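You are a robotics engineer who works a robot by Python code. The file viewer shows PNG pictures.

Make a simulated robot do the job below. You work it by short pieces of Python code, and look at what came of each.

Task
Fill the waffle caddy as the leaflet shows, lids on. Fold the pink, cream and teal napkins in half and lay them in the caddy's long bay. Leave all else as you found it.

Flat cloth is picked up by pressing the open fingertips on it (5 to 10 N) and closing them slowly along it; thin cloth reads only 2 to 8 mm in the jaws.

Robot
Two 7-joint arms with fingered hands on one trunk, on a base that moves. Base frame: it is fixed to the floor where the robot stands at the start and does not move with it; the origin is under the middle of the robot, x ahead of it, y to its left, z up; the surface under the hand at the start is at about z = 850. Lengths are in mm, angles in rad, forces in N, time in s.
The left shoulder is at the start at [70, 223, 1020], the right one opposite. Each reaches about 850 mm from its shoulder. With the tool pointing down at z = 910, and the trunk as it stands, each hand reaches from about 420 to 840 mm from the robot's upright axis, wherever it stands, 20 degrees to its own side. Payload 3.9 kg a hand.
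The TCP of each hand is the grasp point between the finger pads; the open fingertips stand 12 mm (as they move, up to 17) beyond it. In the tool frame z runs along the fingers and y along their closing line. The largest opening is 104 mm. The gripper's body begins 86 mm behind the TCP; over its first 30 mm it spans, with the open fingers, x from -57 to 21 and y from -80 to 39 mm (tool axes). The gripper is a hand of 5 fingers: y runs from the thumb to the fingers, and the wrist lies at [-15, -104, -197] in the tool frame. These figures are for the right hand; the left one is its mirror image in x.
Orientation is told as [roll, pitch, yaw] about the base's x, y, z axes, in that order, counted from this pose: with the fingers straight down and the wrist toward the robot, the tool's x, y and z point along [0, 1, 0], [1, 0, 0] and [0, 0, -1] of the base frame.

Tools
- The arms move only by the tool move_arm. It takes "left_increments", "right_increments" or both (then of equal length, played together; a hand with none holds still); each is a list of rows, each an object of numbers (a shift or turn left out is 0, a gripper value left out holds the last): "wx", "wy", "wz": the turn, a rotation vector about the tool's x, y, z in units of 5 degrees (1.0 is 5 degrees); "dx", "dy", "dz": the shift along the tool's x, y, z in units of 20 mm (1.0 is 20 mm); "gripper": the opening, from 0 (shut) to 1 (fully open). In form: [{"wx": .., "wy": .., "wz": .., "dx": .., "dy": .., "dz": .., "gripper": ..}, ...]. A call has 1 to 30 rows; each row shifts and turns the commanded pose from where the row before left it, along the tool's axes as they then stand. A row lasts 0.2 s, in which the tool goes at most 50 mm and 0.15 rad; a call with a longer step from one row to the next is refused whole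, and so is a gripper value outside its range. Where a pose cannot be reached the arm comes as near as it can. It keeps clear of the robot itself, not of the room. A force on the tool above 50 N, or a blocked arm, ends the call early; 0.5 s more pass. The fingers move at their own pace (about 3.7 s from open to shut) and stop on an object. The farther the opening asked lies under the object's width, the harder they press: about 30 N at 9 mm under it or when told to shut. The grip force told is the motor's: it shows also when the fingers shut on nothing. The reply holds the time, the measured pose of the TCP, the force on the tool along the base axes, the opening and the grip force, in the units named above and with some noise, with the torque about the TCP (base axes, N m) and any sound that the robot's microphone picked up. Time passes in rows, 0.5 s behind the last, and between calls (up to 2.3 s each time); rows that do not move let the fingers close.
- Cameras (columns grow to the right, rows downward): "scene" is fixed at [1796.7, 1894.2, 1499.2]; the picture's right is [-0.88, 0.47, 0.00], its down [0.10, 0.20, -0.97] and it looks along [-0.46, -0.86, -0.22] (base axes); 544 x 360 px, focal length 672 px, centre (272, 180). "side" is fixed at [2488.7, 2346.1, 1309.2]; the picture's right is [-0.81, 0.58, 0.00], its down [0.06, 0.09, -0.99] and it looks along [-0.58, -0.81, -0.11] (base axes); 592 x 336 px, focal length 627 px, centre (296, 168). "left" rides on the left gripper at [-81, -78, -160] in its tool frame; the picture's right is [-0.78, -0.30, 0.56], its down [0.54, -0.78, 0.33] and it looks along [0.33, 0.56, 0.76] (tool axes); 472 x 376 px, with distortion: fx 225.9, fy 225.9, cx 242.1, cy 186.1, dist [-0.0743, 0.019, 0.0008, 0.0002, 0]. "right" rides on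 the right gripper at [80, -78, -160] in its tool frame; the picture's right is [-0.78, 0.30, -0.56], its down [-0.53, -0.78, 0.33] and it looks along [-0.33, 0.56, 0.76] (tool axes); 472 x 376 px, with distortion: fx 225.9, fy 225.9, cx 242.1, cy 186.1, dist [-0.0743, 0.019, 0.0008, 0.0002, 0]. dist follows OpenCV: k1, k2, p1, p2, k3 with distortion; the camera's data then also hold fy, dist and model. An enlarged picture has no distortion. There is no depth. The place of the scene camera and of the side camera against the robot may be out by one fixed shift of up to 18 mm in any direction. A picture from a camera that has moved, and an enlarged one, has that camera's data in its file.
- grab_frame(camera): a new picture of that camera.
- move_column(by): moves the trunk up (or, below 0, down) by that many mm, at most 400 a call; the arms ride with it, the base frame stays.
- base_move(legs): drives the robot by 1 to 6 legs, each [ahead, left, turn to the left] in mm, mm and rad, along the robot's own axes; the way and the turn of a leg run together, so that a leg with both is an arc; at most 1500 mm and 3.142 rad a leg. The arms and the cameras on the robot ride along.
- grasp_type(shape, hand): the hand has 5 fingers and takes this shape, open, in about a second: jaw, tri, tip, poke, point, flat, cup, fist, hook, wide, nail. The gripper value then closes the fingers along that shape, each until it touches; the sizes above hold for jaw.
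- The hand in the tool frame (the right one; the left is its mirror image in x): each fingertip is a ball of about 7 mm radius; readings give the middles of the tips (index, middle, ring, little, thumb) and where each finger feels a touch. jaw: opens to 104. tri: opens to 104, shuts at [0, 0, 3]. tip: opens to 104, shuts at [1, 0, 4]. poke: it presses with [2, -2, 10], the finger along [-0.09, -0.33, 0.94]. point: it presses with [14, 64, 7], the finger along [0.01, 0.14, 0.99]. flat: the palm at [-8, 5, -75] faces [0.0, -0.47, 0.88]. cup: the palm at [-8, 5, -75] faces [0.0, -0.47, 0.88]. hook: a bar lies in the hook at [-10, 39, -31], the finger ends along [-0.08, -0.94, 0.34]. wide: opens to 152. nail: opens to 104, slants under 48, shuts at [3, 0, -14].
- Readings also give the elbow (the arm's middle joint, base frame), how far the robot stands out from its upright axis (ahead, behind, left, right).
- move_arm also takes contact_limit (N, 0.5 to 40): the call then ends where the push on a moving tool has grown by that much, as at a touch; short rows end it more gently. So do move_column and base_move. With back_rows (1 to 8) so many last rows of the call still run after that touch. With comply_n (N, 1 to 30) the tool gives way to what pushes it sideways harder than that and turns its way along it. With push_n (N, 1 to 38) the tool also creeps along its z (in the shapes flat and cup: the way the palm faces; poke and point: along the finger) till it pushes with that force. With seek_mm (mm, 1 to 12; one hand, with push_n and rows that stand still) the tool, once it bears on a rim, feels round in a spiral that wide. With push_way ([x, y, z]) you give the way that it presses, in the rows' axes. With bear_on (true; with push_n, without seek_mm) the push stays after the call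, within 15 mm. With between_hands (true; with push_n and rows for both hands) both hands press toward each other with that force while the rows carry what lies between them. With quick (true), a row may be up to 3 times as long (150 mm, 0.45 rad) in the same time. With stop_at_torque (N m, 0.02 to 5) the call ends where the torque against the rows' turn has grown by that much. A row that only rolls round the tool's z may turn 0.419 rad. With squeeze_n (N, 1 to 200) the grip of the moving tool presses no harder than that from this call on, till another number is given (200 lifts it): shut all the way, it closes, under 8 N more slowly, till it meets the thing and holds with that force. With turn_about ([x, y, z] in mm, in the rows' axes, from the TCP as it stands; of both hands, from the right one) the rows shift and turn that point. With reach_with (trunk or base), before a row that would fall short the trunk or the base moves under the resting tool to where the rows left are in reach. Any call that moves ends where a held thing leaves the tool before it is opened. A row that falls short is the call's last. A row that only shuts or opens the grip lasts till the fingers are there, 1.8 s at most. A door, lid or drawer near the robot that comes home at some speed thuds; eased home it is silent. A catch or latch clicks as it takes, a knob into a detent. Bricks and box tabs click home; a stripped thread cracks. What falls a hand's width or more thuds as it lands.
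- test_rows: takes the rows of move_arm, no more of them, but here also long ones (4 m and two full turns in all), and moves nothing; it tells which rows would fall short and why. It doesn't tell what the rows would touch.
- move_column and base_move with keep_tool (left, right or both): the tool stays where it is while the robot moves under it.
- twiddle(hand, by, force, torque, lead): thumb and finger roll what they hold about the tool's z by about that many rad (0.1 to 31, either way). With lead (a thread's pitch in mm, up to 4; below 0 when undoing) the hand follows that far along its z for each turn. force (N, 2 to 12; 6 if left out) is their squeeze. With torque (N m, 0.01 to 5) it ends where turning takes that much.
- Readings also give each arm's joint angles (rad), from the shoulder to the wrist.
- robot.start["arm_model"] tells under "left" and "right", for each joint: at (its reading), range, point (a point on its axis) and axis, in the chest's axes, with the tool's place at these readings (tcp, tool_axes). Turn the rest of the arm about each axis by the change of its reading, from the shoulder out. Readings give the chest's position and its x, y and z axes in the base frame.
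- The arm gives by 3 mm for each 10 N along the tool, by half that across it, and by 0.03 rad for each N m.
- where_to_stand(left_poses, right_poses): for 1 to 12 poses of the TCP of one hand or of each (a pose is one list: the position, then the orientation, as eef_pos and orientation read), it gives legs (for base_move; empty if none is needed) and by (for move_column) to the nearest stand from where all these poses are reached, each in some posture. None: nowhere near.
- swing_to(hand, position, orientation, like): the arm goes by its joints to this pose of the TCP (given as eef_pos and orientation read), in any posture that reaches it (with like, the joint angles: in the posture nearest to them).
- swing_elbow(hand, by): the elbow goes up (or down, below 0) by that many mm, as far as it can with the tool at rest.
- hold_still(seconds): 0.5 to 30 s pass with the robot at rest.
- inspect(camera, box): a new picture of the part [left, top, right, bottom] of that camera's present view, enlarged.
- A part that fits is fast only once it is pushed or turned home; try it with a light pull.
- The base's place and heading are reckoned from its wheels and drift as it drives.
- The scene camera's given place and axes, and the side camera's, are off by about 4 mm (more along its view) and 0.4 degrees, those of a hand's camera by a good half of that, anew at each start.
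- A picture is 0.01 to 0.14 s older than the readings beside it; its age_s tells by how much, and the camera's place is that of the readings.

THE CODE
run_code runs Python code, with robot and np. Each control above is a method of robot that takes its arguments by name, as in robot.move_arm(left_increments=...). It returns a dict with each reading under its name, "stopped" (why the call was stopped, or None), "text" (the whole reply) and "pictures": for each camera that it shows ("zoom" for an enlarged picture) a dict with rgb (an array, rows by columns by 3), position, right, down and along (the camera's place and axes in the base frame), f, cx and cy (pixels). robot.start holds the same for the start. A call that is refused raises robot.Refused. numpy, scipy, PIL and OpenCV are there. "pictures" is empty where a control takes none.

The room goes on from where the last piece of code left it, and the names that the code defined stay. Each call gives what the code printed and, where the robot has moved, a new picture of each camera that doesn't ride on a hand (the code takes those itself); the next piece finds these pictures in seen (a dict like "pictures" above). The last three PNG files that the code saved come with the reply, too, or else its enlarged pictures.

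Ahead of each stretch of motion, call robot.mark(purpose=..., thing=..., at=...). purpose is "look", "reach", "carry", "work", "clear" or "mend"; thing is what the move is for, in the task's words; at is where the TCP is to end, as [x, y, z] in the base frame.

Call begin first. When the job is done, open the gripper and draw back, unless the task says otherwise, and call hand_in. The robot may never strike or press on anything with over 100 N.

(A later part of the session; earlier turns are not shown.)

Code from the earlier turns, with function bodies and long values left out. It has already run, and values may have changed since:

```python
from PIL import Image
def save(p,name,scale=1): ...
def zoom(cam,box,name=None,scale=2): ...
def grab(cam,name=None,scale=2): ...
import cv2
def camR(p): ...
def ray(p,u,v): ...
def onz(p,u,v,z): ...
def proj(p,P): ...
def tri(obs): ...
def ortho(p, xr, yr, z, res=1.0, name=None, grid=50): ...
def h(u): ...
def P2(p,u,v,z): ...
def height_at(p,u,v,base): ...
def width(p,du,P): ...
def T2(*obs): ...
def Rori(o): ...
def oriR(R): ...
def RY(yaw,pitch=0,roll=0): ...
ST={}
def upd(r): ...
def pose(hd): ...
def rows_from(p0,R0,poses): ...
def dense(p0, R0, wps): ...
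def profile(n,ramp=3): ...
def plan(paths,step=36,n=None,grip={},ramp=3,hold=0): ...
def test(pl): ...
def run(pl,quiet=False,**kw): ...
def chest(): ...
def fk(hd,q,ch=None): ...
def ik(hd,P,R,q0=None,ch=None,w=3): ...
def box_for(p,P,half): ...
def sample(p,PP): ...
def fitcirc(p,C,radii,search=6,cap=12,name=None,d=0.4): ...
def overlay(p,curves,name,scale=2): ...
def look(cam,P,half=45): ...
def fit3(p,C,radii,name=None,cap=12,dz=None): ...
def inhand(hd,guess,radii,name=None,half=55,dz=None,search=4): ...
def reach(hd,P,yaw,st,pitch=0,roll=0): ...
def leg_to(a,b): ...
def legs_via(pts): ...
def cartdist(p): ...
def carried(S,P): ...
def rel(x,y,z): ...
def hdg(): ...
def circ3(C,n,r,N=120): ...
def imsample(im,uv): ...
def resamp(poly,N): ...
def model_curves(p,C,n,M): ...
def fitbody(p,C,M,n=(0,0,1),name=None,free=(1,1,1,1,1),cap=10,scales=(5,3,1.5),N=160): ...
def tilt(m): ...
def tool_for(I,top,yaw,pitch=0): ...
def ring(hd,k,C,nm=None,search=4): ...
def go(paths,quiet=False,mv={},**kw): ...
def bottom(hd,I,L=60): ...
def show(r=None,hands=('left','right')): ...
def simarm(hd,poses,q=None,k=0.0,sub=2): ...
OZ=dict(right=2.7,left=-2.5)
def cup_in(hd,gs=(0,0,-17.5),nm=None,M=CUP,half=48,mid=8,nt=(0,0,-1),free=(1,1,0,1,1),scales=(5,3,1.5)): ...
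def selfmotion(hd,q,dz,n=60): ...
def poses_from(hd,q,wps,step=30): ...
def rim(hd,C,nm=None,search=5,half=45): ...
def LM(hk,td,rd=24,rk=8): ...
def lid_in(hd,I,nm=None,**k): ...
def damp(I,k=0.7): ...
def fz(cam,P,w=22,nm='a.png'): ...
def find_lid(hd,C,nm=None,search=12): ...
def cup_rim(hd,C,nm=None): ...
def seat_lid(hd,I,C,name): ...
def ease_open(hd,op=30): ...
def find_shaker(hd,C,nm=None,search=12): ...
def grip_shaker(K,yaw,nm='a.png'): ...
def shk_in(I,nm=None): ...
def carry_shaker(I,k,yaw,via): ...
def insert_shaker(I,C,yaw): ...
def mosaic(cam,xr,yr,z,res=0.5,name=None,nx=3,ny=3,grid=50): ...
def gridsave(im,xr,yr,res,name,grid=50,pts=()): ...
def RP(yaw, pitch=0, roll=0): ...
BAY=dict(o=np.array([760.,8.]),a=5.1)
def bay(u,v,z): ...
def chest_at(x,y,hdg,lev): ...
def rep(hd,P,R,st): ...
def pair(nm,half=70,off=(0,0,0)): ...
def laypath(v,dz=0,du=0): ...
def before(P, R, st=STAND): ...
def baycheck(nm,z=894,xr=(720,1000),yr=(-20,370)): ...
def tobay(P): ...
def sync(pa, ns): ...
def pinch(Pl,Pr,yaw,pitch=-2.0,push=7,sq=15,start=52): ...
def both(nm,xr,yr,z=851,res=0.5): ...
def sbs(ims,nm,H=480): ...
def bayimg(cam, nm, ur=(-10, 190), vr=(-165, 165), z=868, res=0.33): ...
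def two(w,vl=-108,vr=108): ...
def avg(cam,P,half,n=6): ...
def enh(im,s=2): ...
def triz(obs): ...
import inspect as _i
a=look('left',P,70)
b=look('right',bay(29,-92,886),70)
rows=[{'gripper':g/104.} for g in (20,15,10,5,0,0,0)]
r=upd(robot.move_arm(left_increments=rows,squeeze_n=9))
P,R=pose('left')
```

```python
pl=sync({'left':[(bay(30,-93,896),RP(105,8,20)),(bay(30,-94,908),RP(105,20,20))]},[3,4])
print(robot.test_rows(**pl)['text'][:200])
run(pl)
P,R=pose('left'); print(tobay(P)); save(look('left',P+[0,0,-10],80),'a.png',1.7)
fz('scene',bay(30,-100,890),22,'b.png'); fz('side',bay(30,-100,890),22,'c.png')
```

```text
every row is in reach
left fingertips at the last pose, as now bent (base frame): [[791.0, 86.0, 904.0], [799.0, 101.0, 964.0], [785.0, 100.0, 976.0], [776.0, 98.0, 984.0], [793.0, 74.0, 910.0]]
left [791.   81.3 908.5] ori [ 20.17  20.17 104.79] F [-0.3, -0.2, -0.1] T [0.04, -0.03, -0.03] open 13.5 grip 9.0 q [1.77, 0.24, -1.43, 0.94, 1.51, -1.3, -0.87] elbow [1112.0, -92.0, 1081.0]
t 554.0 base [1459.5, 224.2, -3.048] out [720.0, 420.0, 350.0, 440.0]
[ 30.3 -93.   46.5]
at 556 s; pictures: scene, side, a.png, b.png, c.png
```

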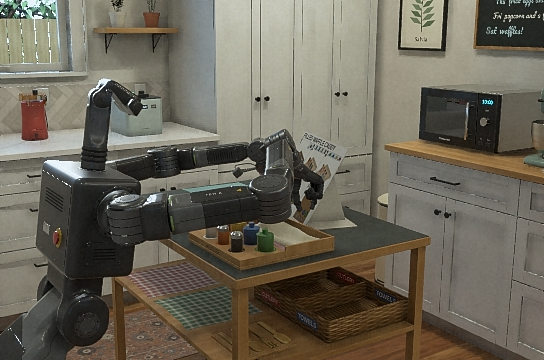

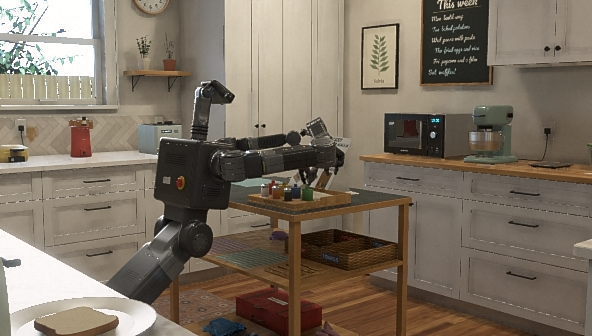

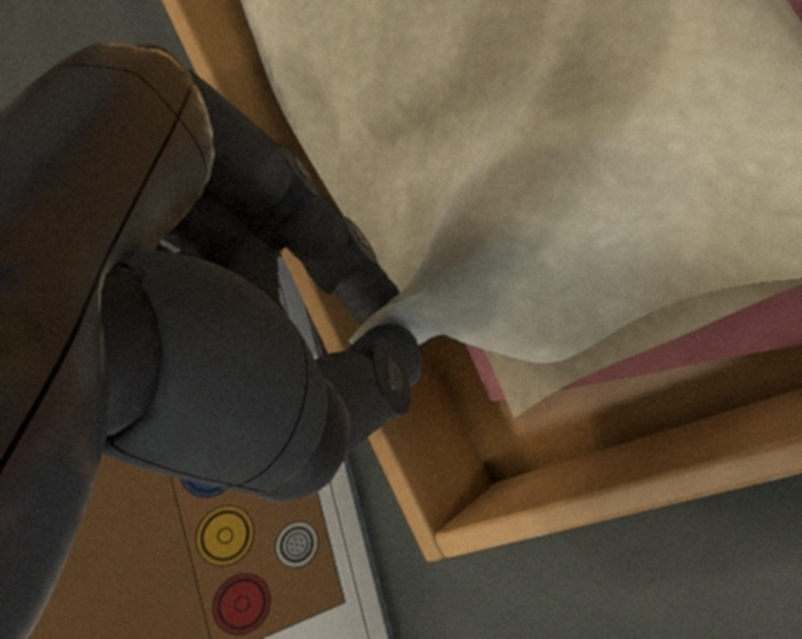

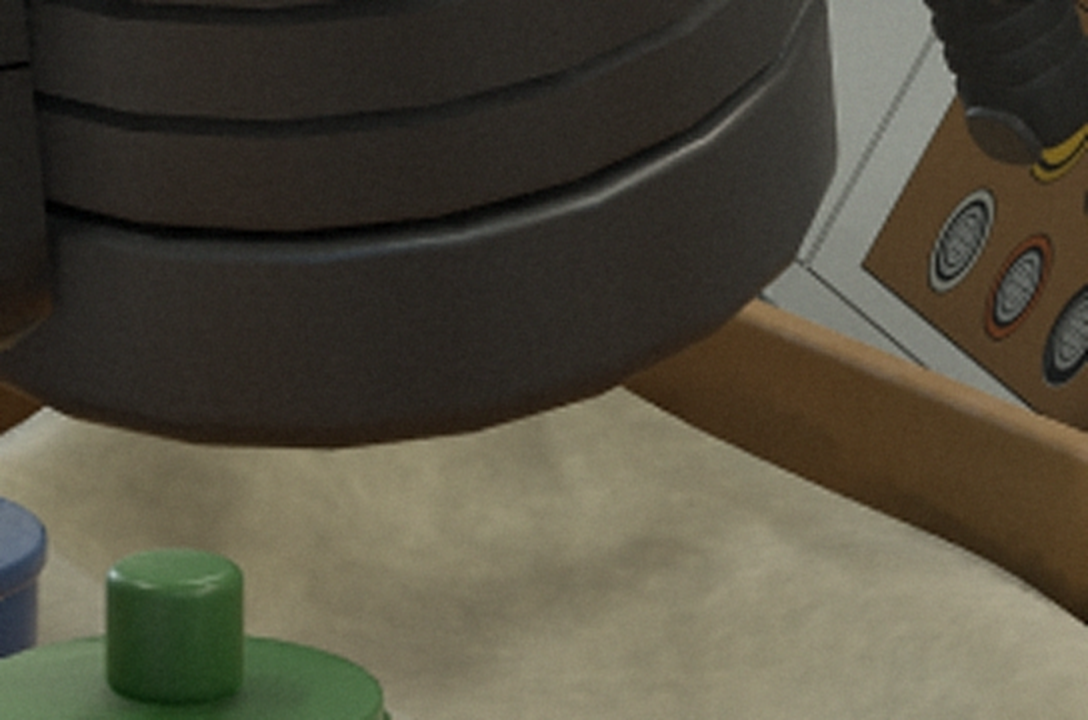

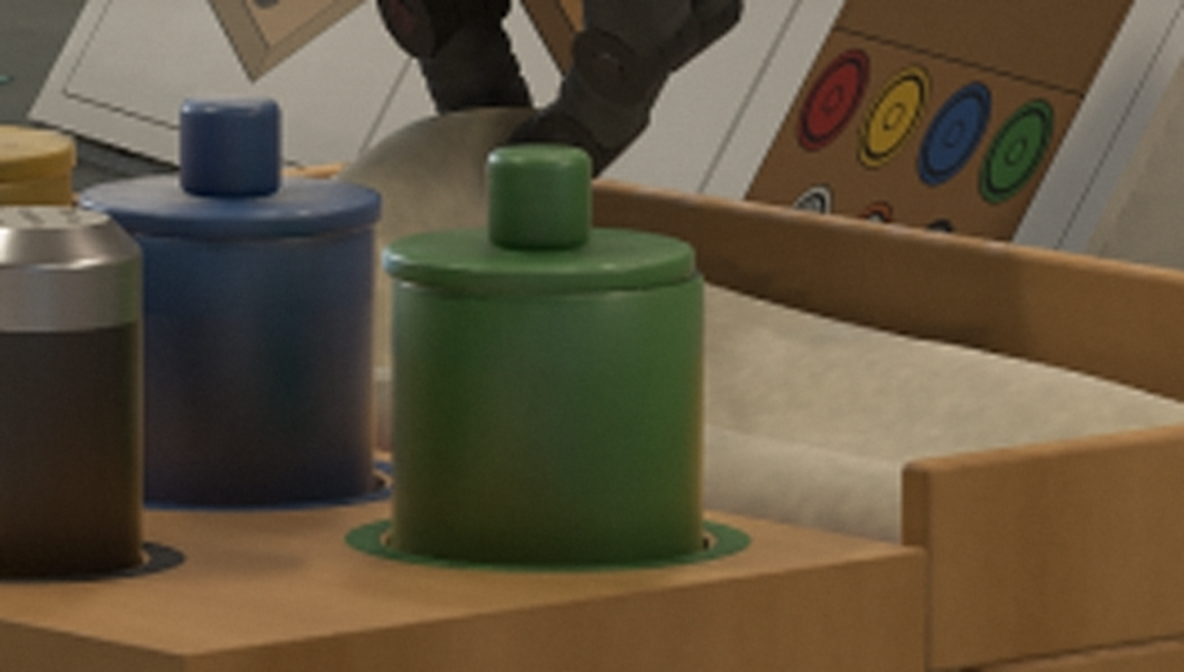

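```python
P,R=pose('left'); z=look('left',P+[5,-5,-12],42); 
im=np.asarray(z['rgb']).astype(float); im=np.clip((im/255)**0.7*255,0,255).astype(np.uint8); Image.fromarray(cv2.resize(im,None,fx=2.3,fy=2.3,interpolation=cv2.INTER_CUBIC)).save('a.png')
save(grab('right'),'b.png',2)
print(tobay(grab('left')['position']))
```

```text
[ 164.6 -101.6  187.6]
at 556 s; pictures: a.png, b.png
```

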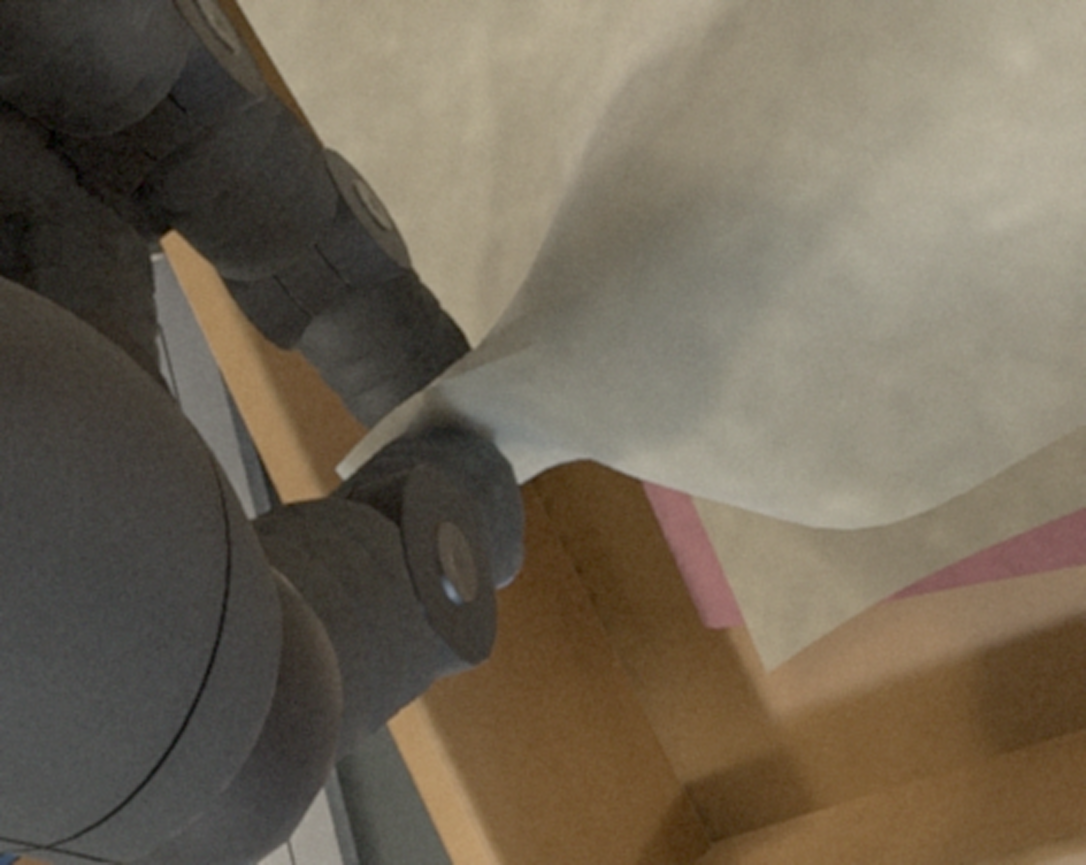

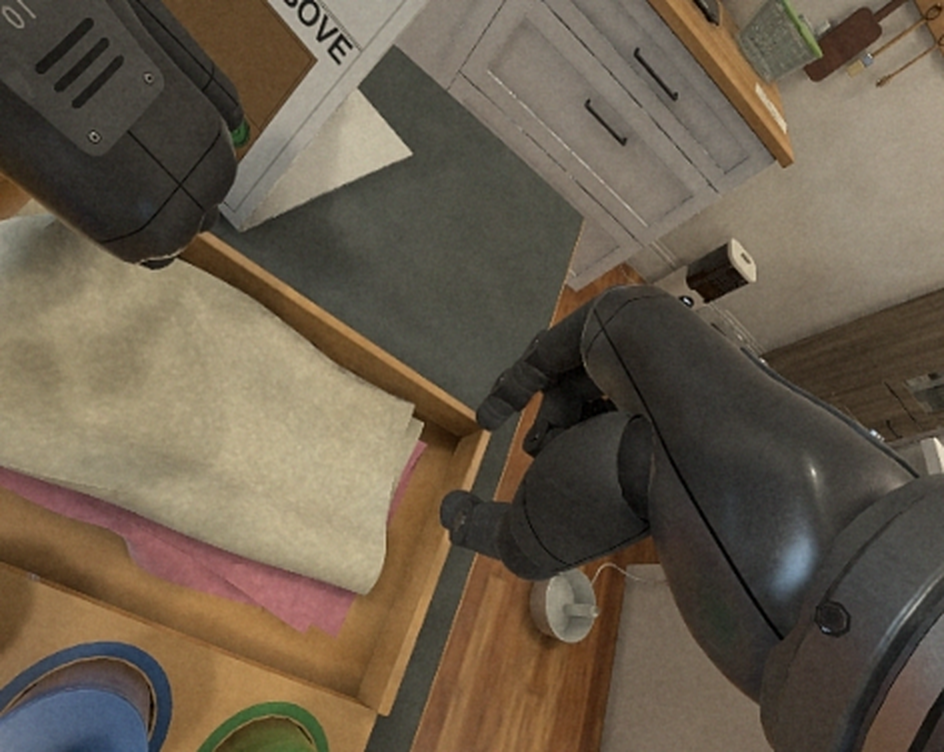

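```python
for pt,rl,yw in ((28,20,105),(35,20,105),(40,25,105),(35,25,115),(45,25,115),(35,20,125),(45,20,125)):
    pl=sync({'left':[(bay(29,-101,902),RP(yw,pt,rl)),(bay(31,-98,885),RP(yw,pt,rl))]},[5,4])
    t=robot.test_rows(**pl)['text']; print(pt,rl,yw,t[:330].replace('\n',' | '))
print([j['range'] for j in robot.start['arm_model']['left']['joints']] if 'joints' in robot.start['arm_model']['left'] else robot.start['arm_model']['left'])
```

```text
28 20 105 every row is in reach | left fingertips at the last pose, as now bent (base frame): [[792.0, 81.0, 879.0], [798.0, 103.0, 937.0], [784.0, 103.0, 948.0], [774.0, 103.0, 957.0], [793.0, 69.0, 887.0]]
35 20 105 every row is in reach | left fingertips at the last pose, as now bent (base frame): [[792.0, 80.0, 879.0], [796.0, 109.0, 934.0], [781.0, 111.0, 944.0], [771.0, 111.0, 953.0], [793.0, 69.0, 888.0]]
40 25 105 every row is in reach | left fingertips at the last pose, as now bent (base frame): [[792.0, 80.0, 878.0], [800.0, 114.0, 930.0], [786.0, 117.0, 941.0], [776.0, 119.0, 949.0], [793.0, 70.0, 889.0]]
35 25 115 every row is in reach | left fingertips at the last pose, as now bent (base frame): [[791.0, 80.0, 879.0], [795.0, 111.0, 933.0], [781.0, 111.0, 944.0], [772.0, 110.0, 953.0], [794.0, 70.0, 888.0]]
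45 25 115 every row is in reach | left fingertips at the last pose, as now bent (base frame): [[792.0, 79.0, 878.0], [792.0, 118.0, 927.0], [777.0, 120.0, 937.0], [767.0, 121.0, 945.0], [794.0, 70.0, 889.0]]
35 20 125 every row is in reach | left fingertips at the last pose, as now bent (base frame): [[791.0, 80.0, 879.0], [784.0, 109.0, 934.0], [770.0, 105.0, 944.0], [760.0, 102.0, 953.0], [795.0, 70.0, 888.0]]
45 20 125 left hand would fall short: row 5 (row 5: the arm is stretched; short by 2.0 mm and 0.105 rad; the last pose is in reach with the trunk moved by -50.0 mm; with reach_with the robot looks for a place from which the rows are in reach) | left fingertips at the last pose, as now bent (base frame): [[791.0, 79.0, 878.0], [780.0, 115.0,
{'at': [2.40925, 0.47962, -1.44845, 1.94988, 1.5989, -1.68128, 1.47358], 'range': [[-1.15192, 2.96706], [-0.40143, 2.56563], [-2.56563, 2.56563], [0.03491, 2.51327], [-2.86234, 2.86234], [-2.00713, 2.00713], [-3.00197, 3.00197]], 'point': [[38.8, 155.0, 0.2], [38.8, 224.6, 0.1], [97.1, 270.0, 65.0], [237.3, 358.4, 224.7], [248.0, 264.8, 254.5], [243.9, 61.5, 285.3], [285.5, 61.3, 249.3]], 'axis': [[-0.0003, -1.0, 0.0014], [-0.7443, 0.0012, 0.6679], [-0.5927, -0.4621, -0.6597], [0.7763, -0.1094, -0.6208], [0.0198, 0.9886, -0.1494], [-0.6517, -0.1006, -0.7518], [-0.7558, 0.0026, 0.6548]], 'slides': [False, False, False, False, False, False, False], 'tcp': [387.4, 45.8, 114.4], 'tool_axes': [[-0.0004, 1.0, -0.0044], [0.9778, 0.0013, 0.2096], [0.2096, -0.0043, -0.9778]]}
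at 556 s; pictures: scene, side
```

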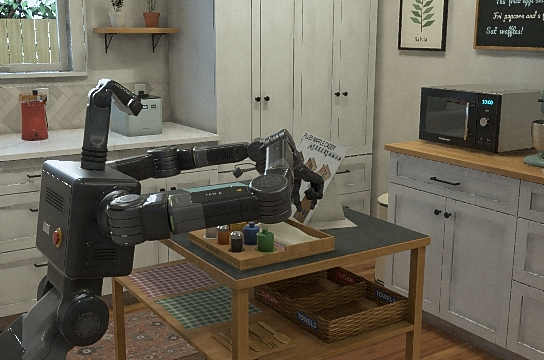

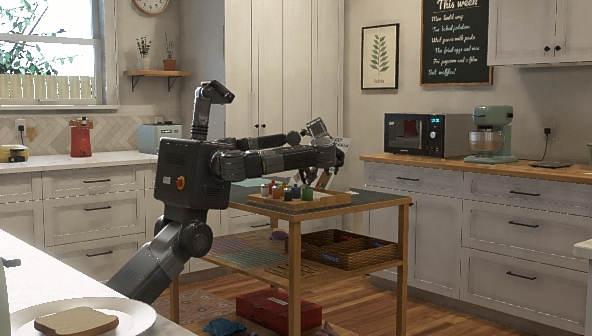

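```python
robot.mark(purpose='mend',thing='cream napkin',at=[float(x) for x in bay(29,-101,900)])
pl=sync({'left':[(bay(29,-101,901),RP(105,36,20))]},[5])
run(pl)
P,R=pose('left'); print(tobay(P)); 
z=look('left',P+[5,-5,-12],60); 
im=np.asarray(z['rgb']).astype(float); im=np.clip((im/255)**0.7*255,0,255).astype(np.uint8); Image.fromarray(cv2.resize(im,None,fx=2.0,fy=2.0,interpolation=cv2.INTER_CUBIC)).save('a.png')
save(look('right',bay(29,-100,890),80),'b.png',1.6)
```

```text
left [790.   72.8 901.3] ori [ 20.23  35.7  104.91] F [-0.5, 0.1, 0.0] T [0.0, -0.07, 0.01] open 13.5 grip 8.8 q [1.81, 0.07, -1.53, 0.74, 1.42, -1.44, -0.94] elbow [1102.0, -37.0, 1091.0]
t 557.0 base [1459.5, 224.2, -3.048] out [720.0, 420.0, 290.0, 440.0]
[  28.5 -101.4   39.3]
at 557 s; pictures: scene, side, a.png, b.png
```

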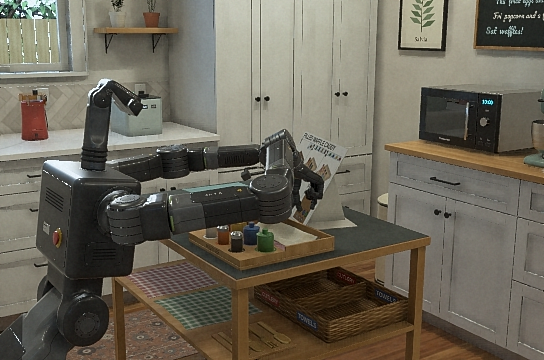

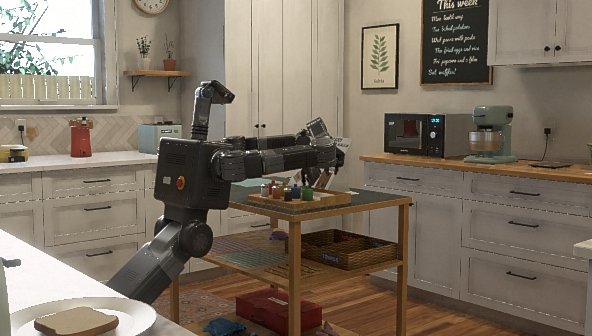

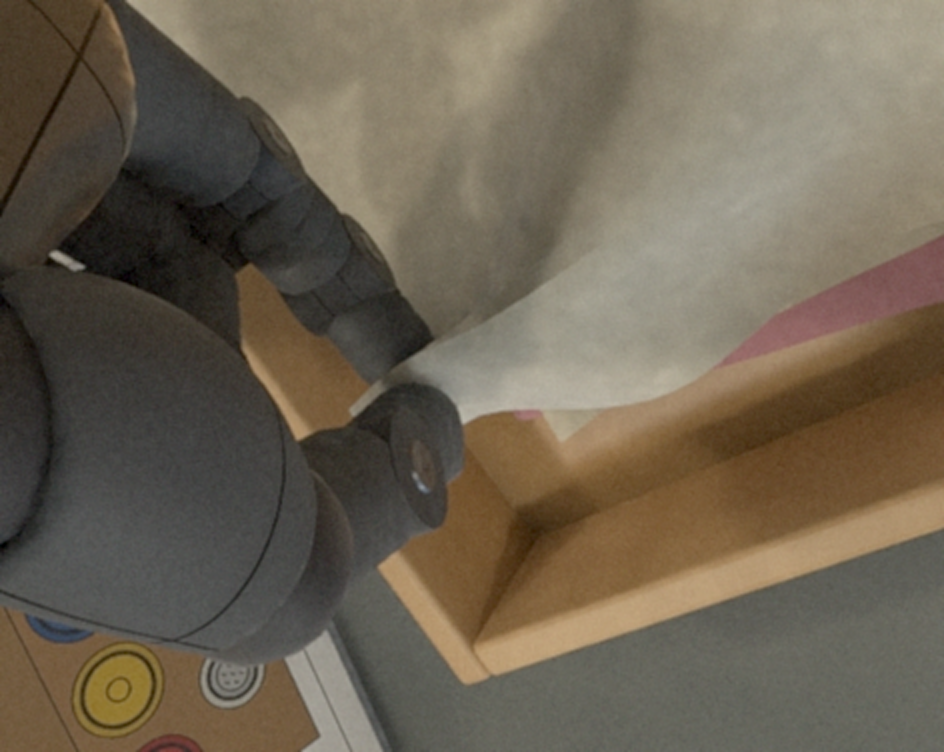

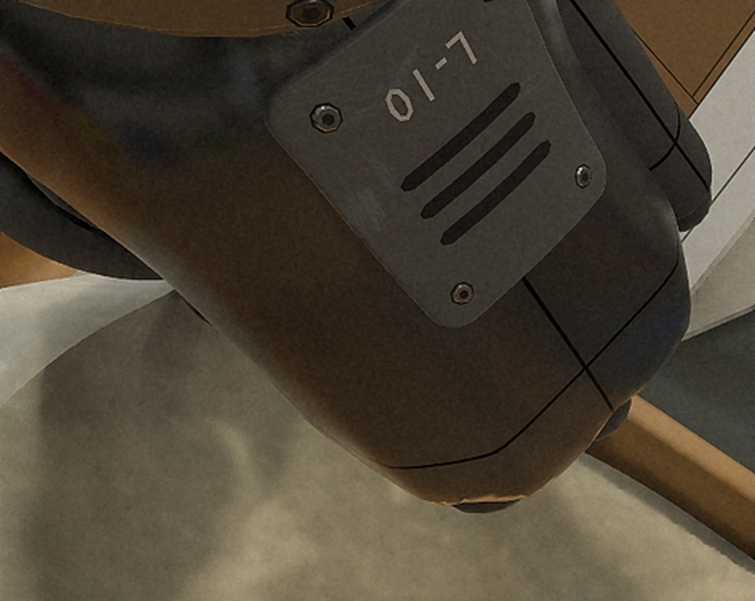

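```python
robot.mark(purpose='mend',thing='cream napkin',at=[float(x) for x in bay(28,-104,886)])
R36=RP(105,36,20)
pl=sync({'left':[(bay(28,-105,893),R36),(bay(28,-104,886),R36)]},[2,2]); run(pl,quiet=True)
robot.mark(purpose='clear',thing='cream napkin',at=[float(x) for x in bay(30,-104,925)])
pl=sync({'left':[(bay(28,-104,887),R36,20),(bay(28,-105,891),R36,30),(bay(28,-106,895),R36,34),(bay(32,-106,925),RP(108,25,18),34)]},[2,3,2,4]); 
print(robot.test_rows(**pl)['text'][:100]); run(pl)
z=look('left',bay(35,-110,875),70); 
im=np.asarray(z['rgb']).astype(float); im=np.clip((im/255)**0.8*255,0,255).astype(np.uint8); Image.fromarray(cv2.resize(im,None,fx=2.0,fy=2.0,interpolation=cv2.INTER_CUBIC)).save('a.png')
```

```text
every row is in reach
left fingertips at the last pose, as now bent (base frame): [[794.0, 73.0, 920
left [794.4  68.1 925.8] ori [ 18.39  25.1  107.89] F [-0.3, 0.0, -0.3] T [0.0, -0.05, -0.01] open 34.8 grip 0.0 q [1.83, 0.19, -1.46, 0.85, 1.51, -1.39, -0.85] elbow [1109.0, -76.0, 1098.0]
t 561.0 base [1459.5, 224.2, -3.048] out [720.0, 420.0, 340.0, 440.0]
at 561 s; pictures: scene, side, a.png
```

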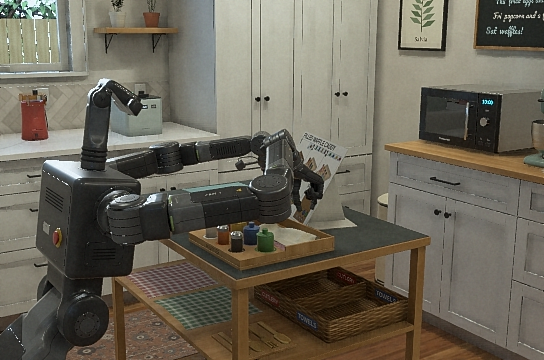

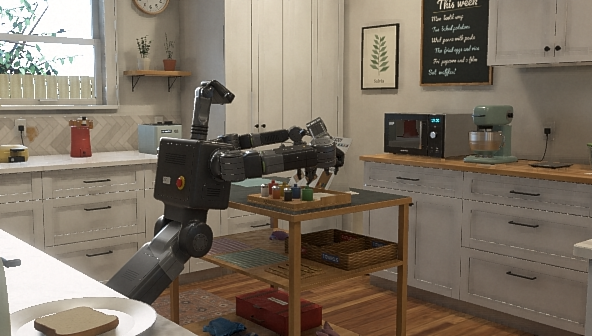

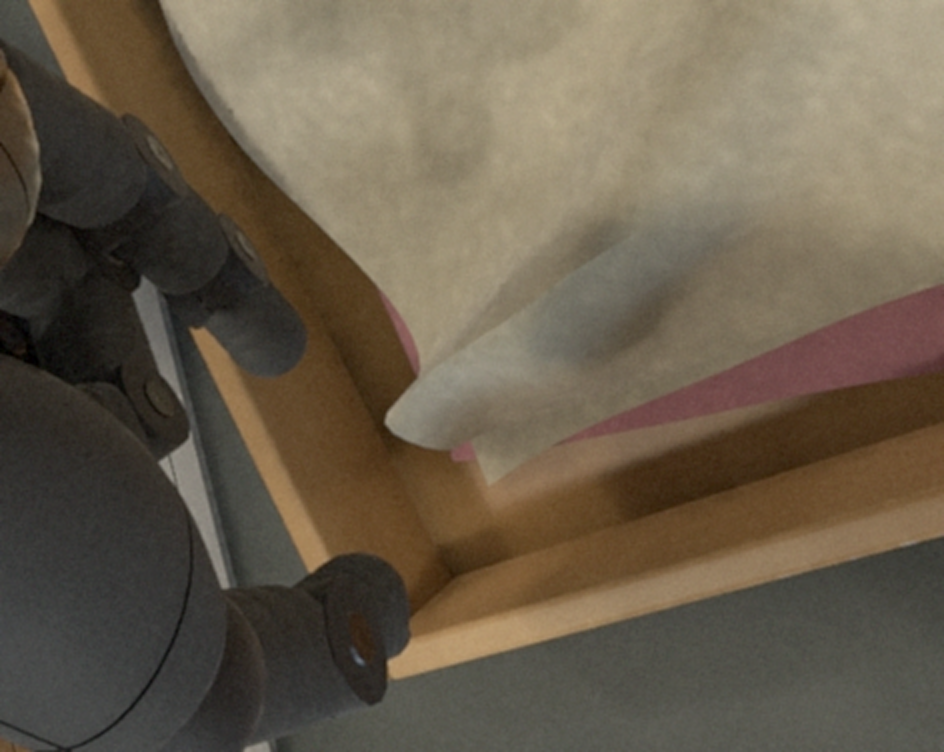

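```python
z=look('left',bay(28,-112,875),32); 
im=np.asarray(z['rgb']).astype(float); im=np.clip((im-im.min())/(im.max()-im.min())*255,0,255).astype(np.uint8); Image.fromarray(cv2.resize(im,None,fx=2.0,fy=2.0,interpolation=cv2.INTER_CUBIC)).save('a.png')
bayimg('left','b.png',ur=(-10,170),vr=(-165,20),z=875,res=0.25)
save(look('right',bay(29,-100,880),70),'c.png',1.6)
```

```text
at 561 s; pictures: a.png, b.png, c.png
```

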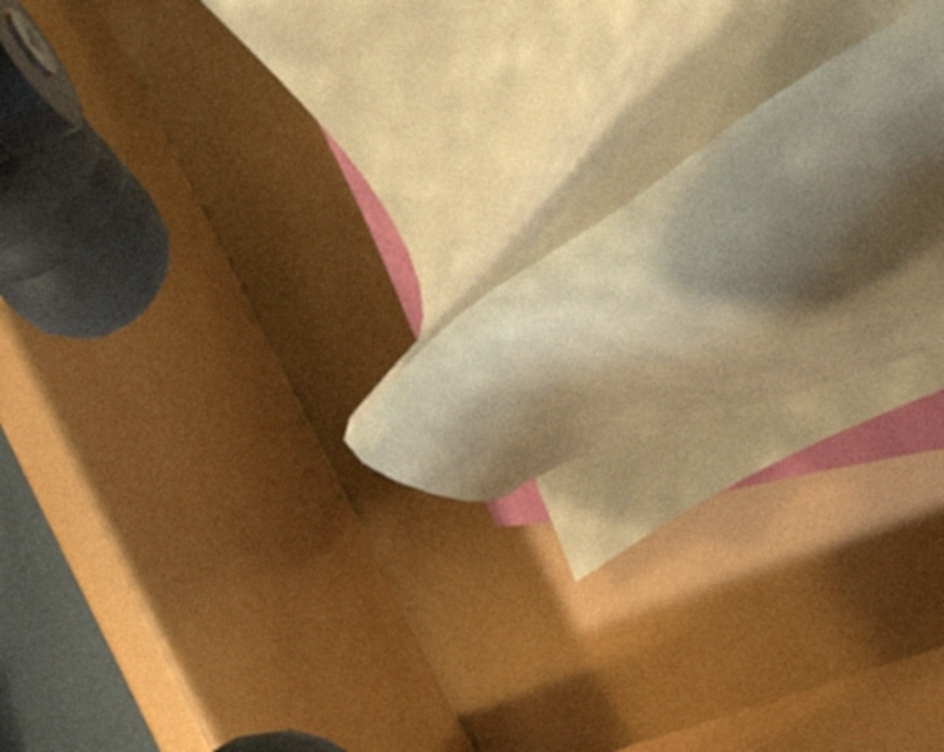

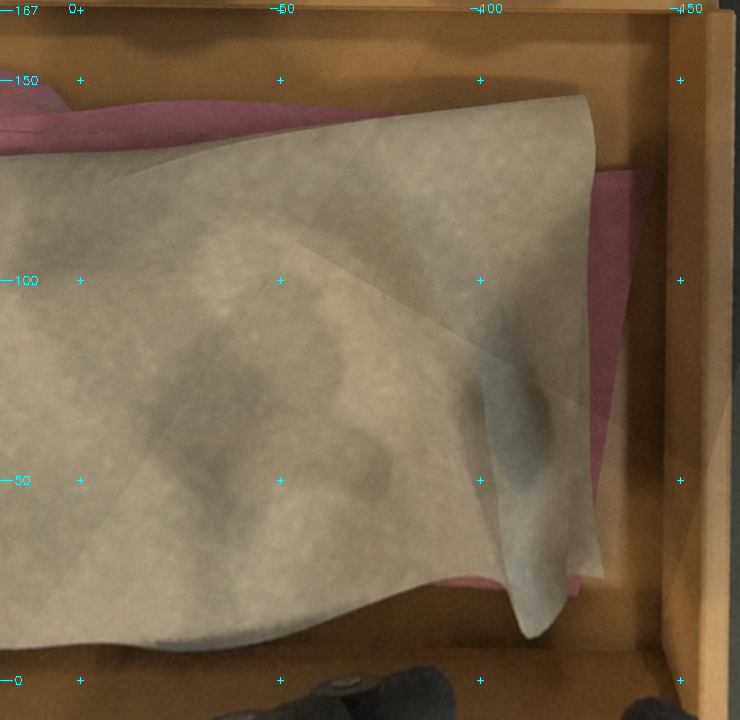

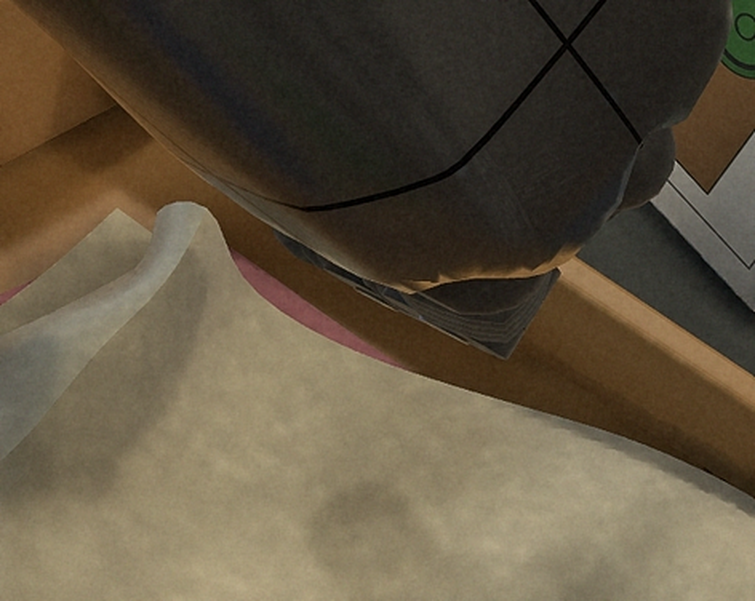

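```python
print(ST['trunk travel left (down, up)'], ST['chest position'])
c=np.array([714,-503]); a=np.radians(2.4); ey=np.array([-np.sin(a),np.cos(a)])
for X,Y in ((1512,-428),(1515,-468)):
  for lev in (35,-20,-70,-120):
    for hd,s in (('left',-1),('right',1)):
        P=np.r_[c+s*106*ey,860]
        print(X,Y,lev,rep(hd,P,RY(182.4),(X,Y,-174.6 if Y>-440 else -177.6,lev)))
print(robot.where_to_stand(left_poses=[[718,-609,860,0,0,np.radians(182.4)]],right_poses=[[710,-397,860,0,0,np.radians(182.4)]]))
```

```text
[-185.0, 206.0] [1442.5, 222.1, 1067.8]
1512 -428 35 ('left', 22.9, 0.1, [1.7, -0.09, -1.42, 0.13, 1.29, -0.89, 0.22], [1153.0, -639.0, 1057.0])
1512 -428 35 ('right', 13.5, 0.1, [1.7, -0.1, -1.4, 0.14, 1.18, -0.93, 0.36], [1121.0, -295.0, 1058.0])
1512 -428 -20 ('left', 0.8, 0.2, [1.9, -0.05, -1.46, 0.24, 1.33, -1.05, 0.26], [1124.0, -656.0, 1026.0])
1512 -428 -20 ('right', 0.0, 0.46, [1.83, 0.06, -1.26, 0.51, 1.0, -1.17, 0.52], [1082.0, -246.0, 1011.0])
1512 -428 -70 ('left', 0.0, 0.5, [1.98, 0.1, -1.21, 0.58, 1.05, -1.25, 0.41], [1103.0, -706.0, 979.0])
1512 -428 -70 ('right', 0.0, 0.55, [1.97, 0.15, -1.23, 0.72, 1.0, -1.32, 0.6], [1058.0, -219.0, 975.0])
1512 -428 -120 ('left', 0.0, 0.55, [2.13, 0.15, -1.18, 0.7, 1.06, -1.38, 0.46], [1085.0, -724.0, 946.0])
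1512 -428 -120 ('right', 0.0, 0.56, [2.12, 0.19, -1.2, 0.82, 1.01, -1.45, 0.62], [1037.0, -208.0, 943.0])
1515 -468 35 ('left', 18.1, 0.1, [1.7, -0.09, -1.47, 0.13, 1.29, -0.91, 0.29], [1146.0, -658.0, 1057.0])
1515 -468 35 ('right', 18.3, 0.1, [1.69, -0.09, -1.36, 0.13, 1.19, -0.91, 0.29], [1131.0, -313.0, 1058.0])
1515 -468 -20 ('left', 0.1, 0.36, [1.88, 0.02, -1.4, 0.4, 1.19, -1.1, 0.41], [1114.0, -697.0, 1022.0])
1515 -468 -20 ('right', 0.1, 0.36, [1.87, 0.02, -1.39, 0.4, 1.19, -1.1, 0.41], [1097.0, -276.0, 1022.0])
1515 -468 -70 ('left', 0.0, 0.53, [1.98, 0.12, -1.22, 0.65, 1.02, -1.29, 0.51], [1093.0, -733.0, 976.0])
1515 -468 -70 ('right', 0.0, 0.53, [1.97, 0.13, -1.22, 0.65, 1.02, -1.29, 0.51], [1072.0, -242.0, 977.0])
1515 -468 -120 ('left', 0.0, 0.57, [2.12, 0.17, -1.19, 0.76, 1.04, -1.41, 0.54], [1074.0, -748.0, 944.0])
1515 -468 -120 ('right', 0.0, 0.57, [2.12, 0.17, -1.19, 0.76, 1.04, -1.41, 0.54], [1052.0, -229.0, 945.0])
{'stopped': None, 'text': 'legs: [[450.0, 1125.0, 0.0], [0.0, 0.0, -0.524]]\nby: -100.0', 'legs': [[450.0, 1125.0, 0.0], [0.0, 0.0, -0.524]], 'by': -100.0, 'pictures': {}}
at 561 s; pictures: scene, side
```

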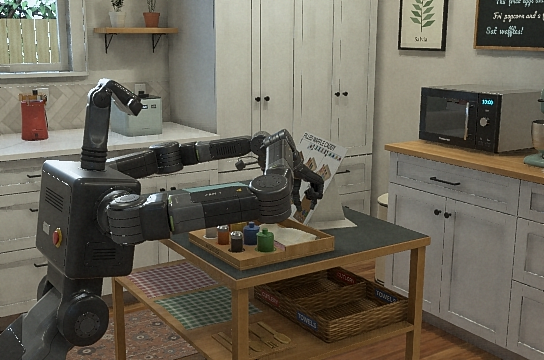

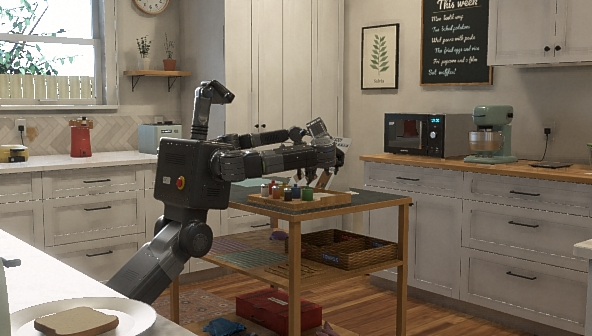

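```python
robot.mark(purpose='clear',thing='cream napkin',at=[float(x) for x in bay(70,-108,985)])
pl=sync({'left':[(bay(45,-108,965),RP(135,12,10),32),(bay(70,-108,985),RY(185),30)]},[6,8]); 
print(robot.test_rows(**pl)['text'][:100]); run(pl)
a=bayimg('left',None,z=875); b=bayimg('right',None,z=875)
W=a.shape[1]; Image.fromarray(np.hstack([b[:,:W//2],a[:,W//2:]])).save('a.png')
save(look('left',bay(30,-105,880),60),'b.png',1.6)
```

```text
every row is in reach
left fingertips at the last pose, as now bent (base frame): [[808.0, 68.0, 981
left [831.4  69.5 985.5] ori [  -0.11   -0.11 -174.69] F [-0.3, 0.2, 0.1] T [-0.03, -0.05, 0.01] open 26.8 grip 0.1 q [1.92, 0.44, -1.48, 1.41, 1.18, -1.4, 0.98] elbow [1141.0, -154.0, 1122.0]
t 564.2 base [1459.5, 224.2, -3.048] out [690.0, 420.0, 420.0, 440.0]
at 564 s; pictures: scene, side, a.png, b.png
```

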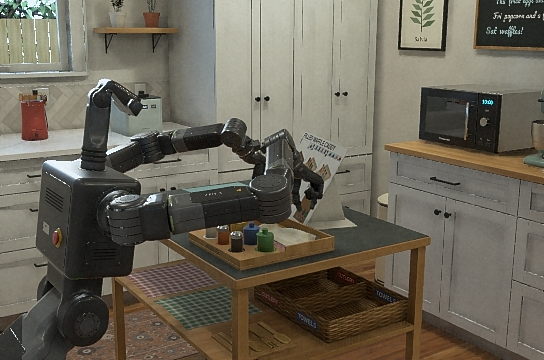

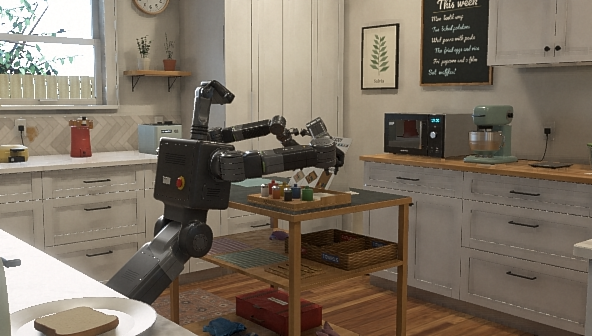

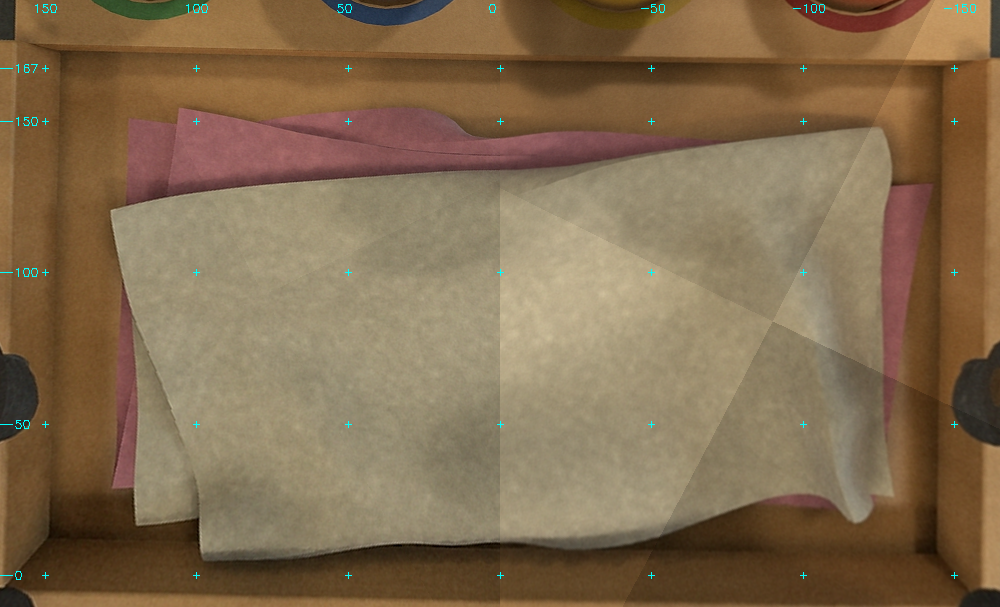

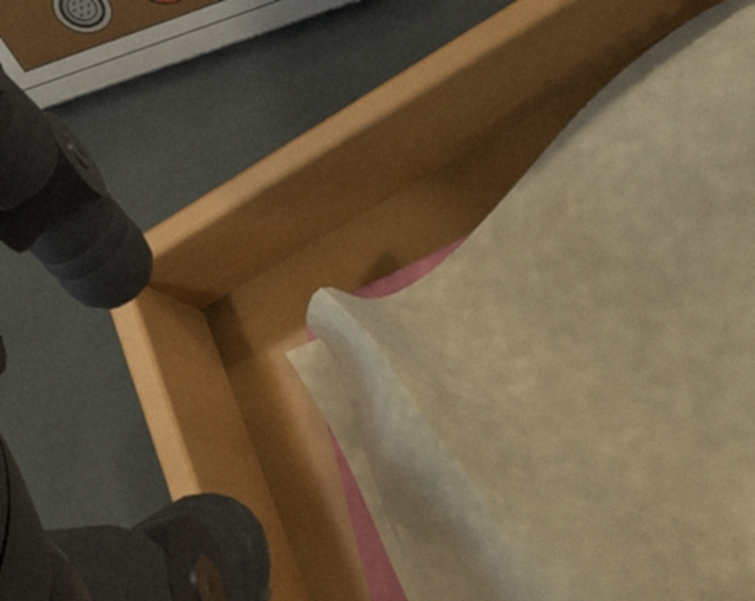

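```python
print(OZ)
zl=look('left',bay(45,-110,880),50); zr=look('right',bay(45,-110,880),50)
def enh(z,s=2):
    im=np.asarray(z['rgb']).astype(float); lo,hi=np.percentile(im,[0.5,99.8]); im=np.clip((im-lo)/(hi-lo)*255,0,255).astype(np.uint8); return cv2.resize(im,None,fx=s,fy=s,interpolation=cv2.INTER_CUBIC)
Image.fromarray(enh(zl)).save('a.png'); Image.fromarray(enh(zr)).save('b.png')
```

```text
{'right': 2.7, 'left': -2.5}
at 564 s; pictures: a.png, b.png
```

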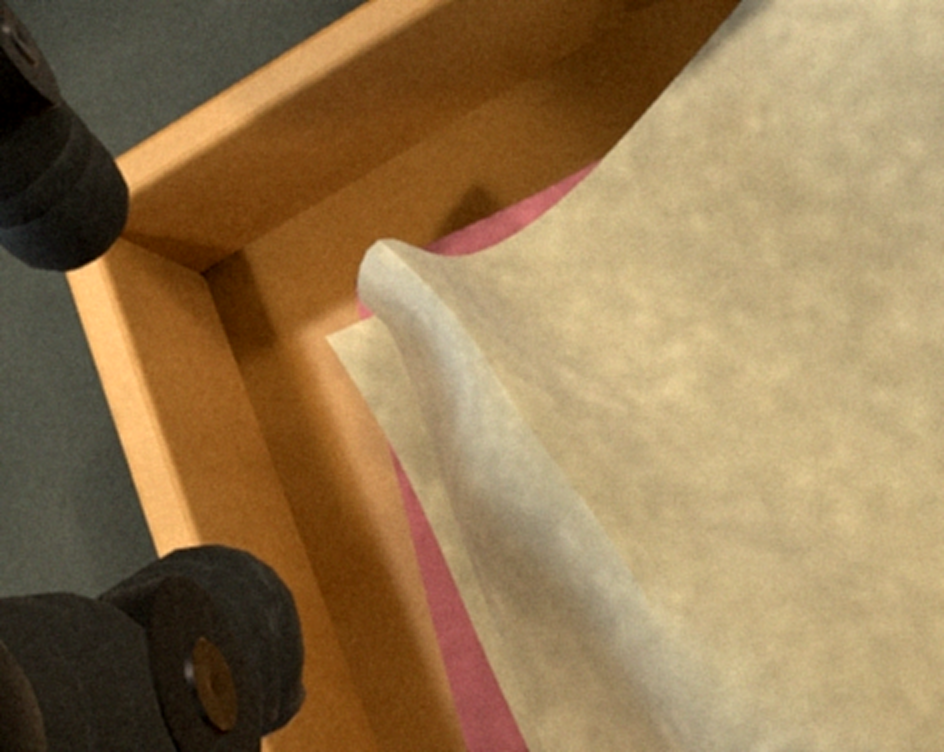

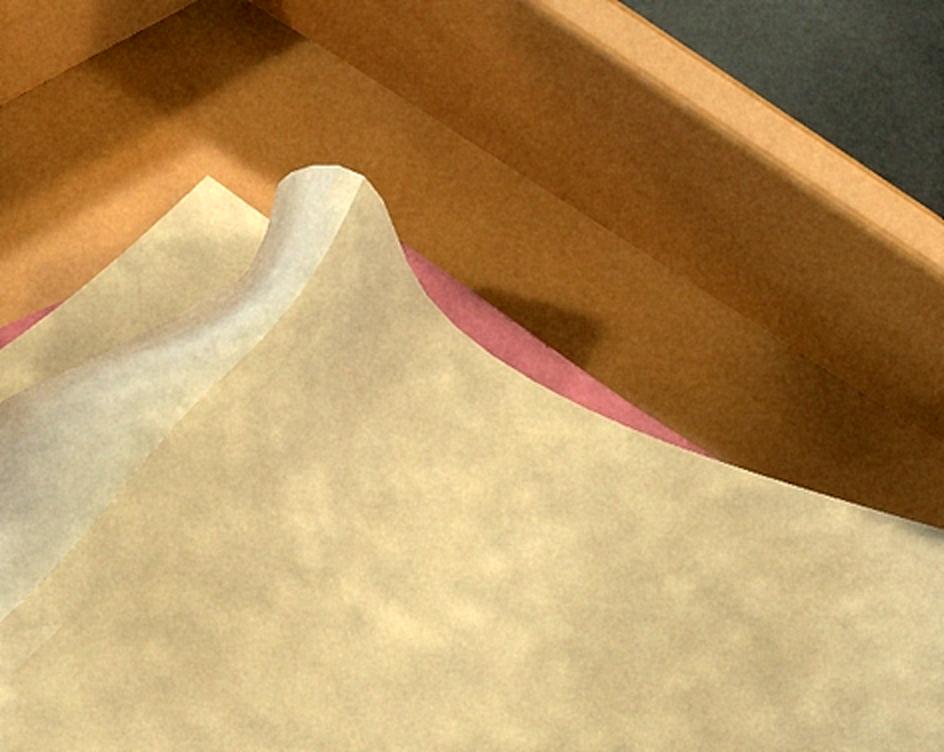

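```python
for nm,l,r in (('corner',(327,337),(208,176)),('crest',(381,240),(362,176)),('outer',(358,280),(283,182))):
    X,e=tri([(zl,h(l[0]),h(l[1])),(zr,h(r[0]),h(r[1]))]); print(nm,tobay(X),np.round(e,1))
for nm,p in (('foot',(470,255)),('foot2',(540,220))): print(nm,[tobay(P2(zl,*p,z)) for z in (870,875,880)])
zl2=look('left',bay(25,105,875),50); zr2=look('right',bay(25,105,875),50)
Image.fromarray(enh(zl2)).save('a.png'); Image.fromarray(enh(zr2)).save('b.png')
```

```text
corner [  20.  -133.7    0.3] [2. 2.]
crest [  23.6 -111.5   26.5] [1.9 1.9]
outer [  23.6 -119.7   17.7] [1.2 1.2]
foot [array([  25.7, -106.4,    8. ]), array([  28., -105.,   13.]), array([  30.2, -103.5,   18. ])]
foot2 [array([ 26.5, -95.3,   8. ]), array([ 28.7, -94.1,  13. ]), array([ 30.9, -92.8,  18. ])]
at 564 s; pictures: a.png, b.png
```

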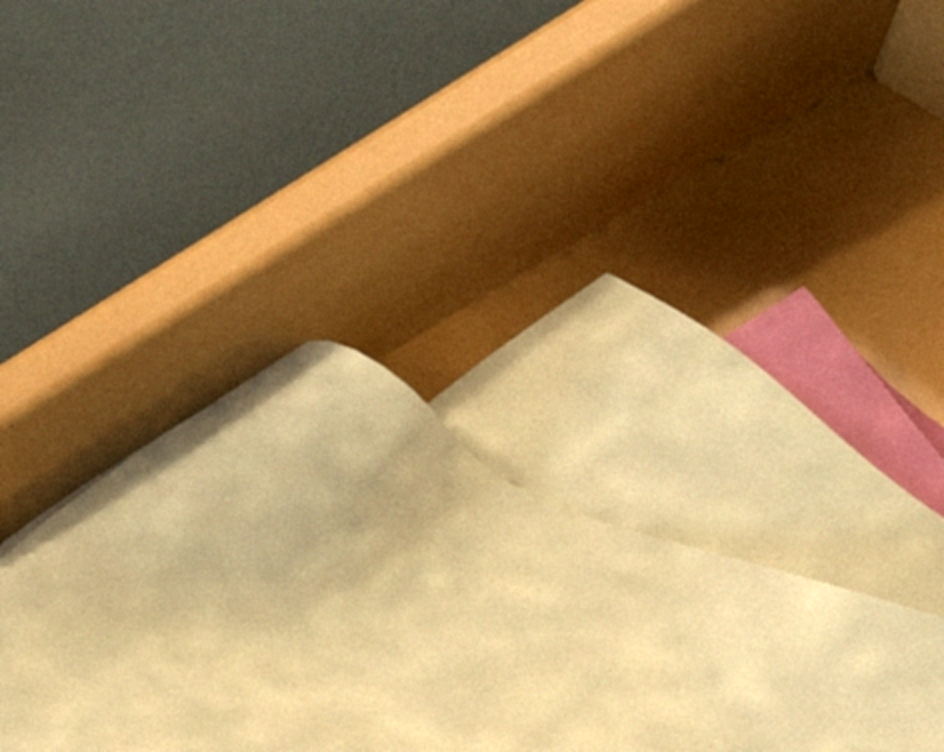

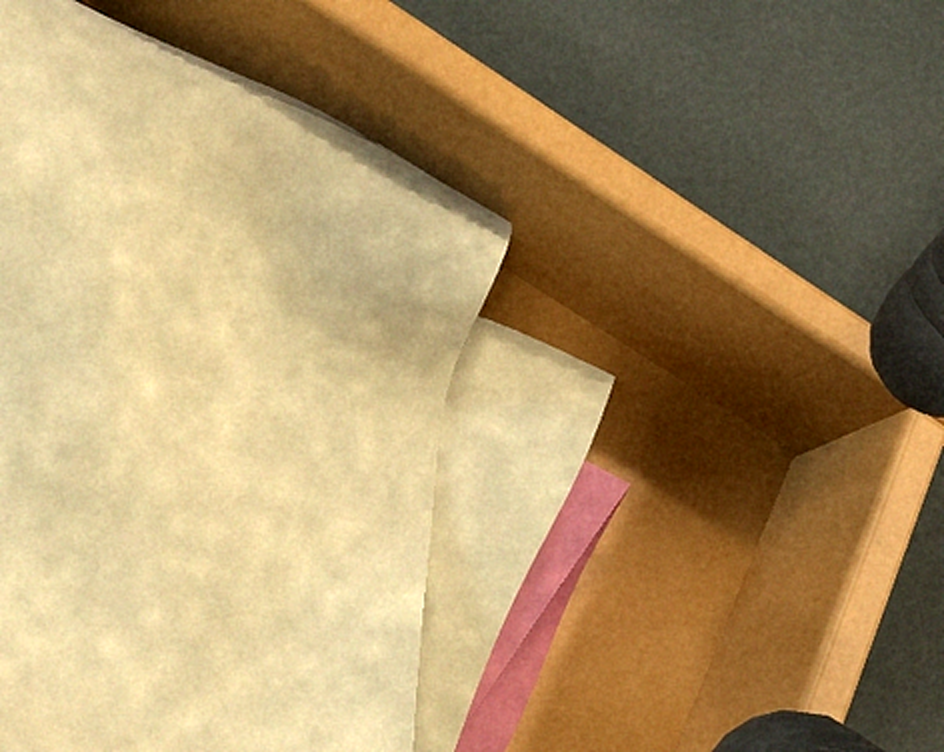

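```python
robot.mark(purpose='mend',thing='cream napkin',at=[float(x) for x in bay(33,-111,885)])
pl=sync({'left':[(bay(48,-110,955),RP(125,0,14),27),(bay(34,-111,915),RP(103,0,20),27)]},[9,5]); 
print(robot.test_rows(**pl)['text'][:100]); run(pl)
z=look('left',bay(35,-110,880),45); Image.fromarray(enh(z)).save('a.png'); print(tobay(z['position']))
```

```text
every row is in reach
left fingertips at the last pose, as now bent (base frame): [[790.0, 85.0, 910
left [796.4  64.3 913.5] ori [ 19.88  -0.17 102.62] F [-0.1, -0.1, -0.3] T [0.03, 0.0, -0.01] open 26.0 grip 0.1 q [1.66, 0.47, -1.29, 1.12, 1.69, -1.1, -0.97] elbow [1140.0, -162.0, 1049.0]
t 567.4 base [1459.5, 224.2, -3.048] out [720.0, 420.0, 430.0, 440.0]
[ 173.8 -170.5  173.6]
at 567 s; pictures: scene, side, a.png
```

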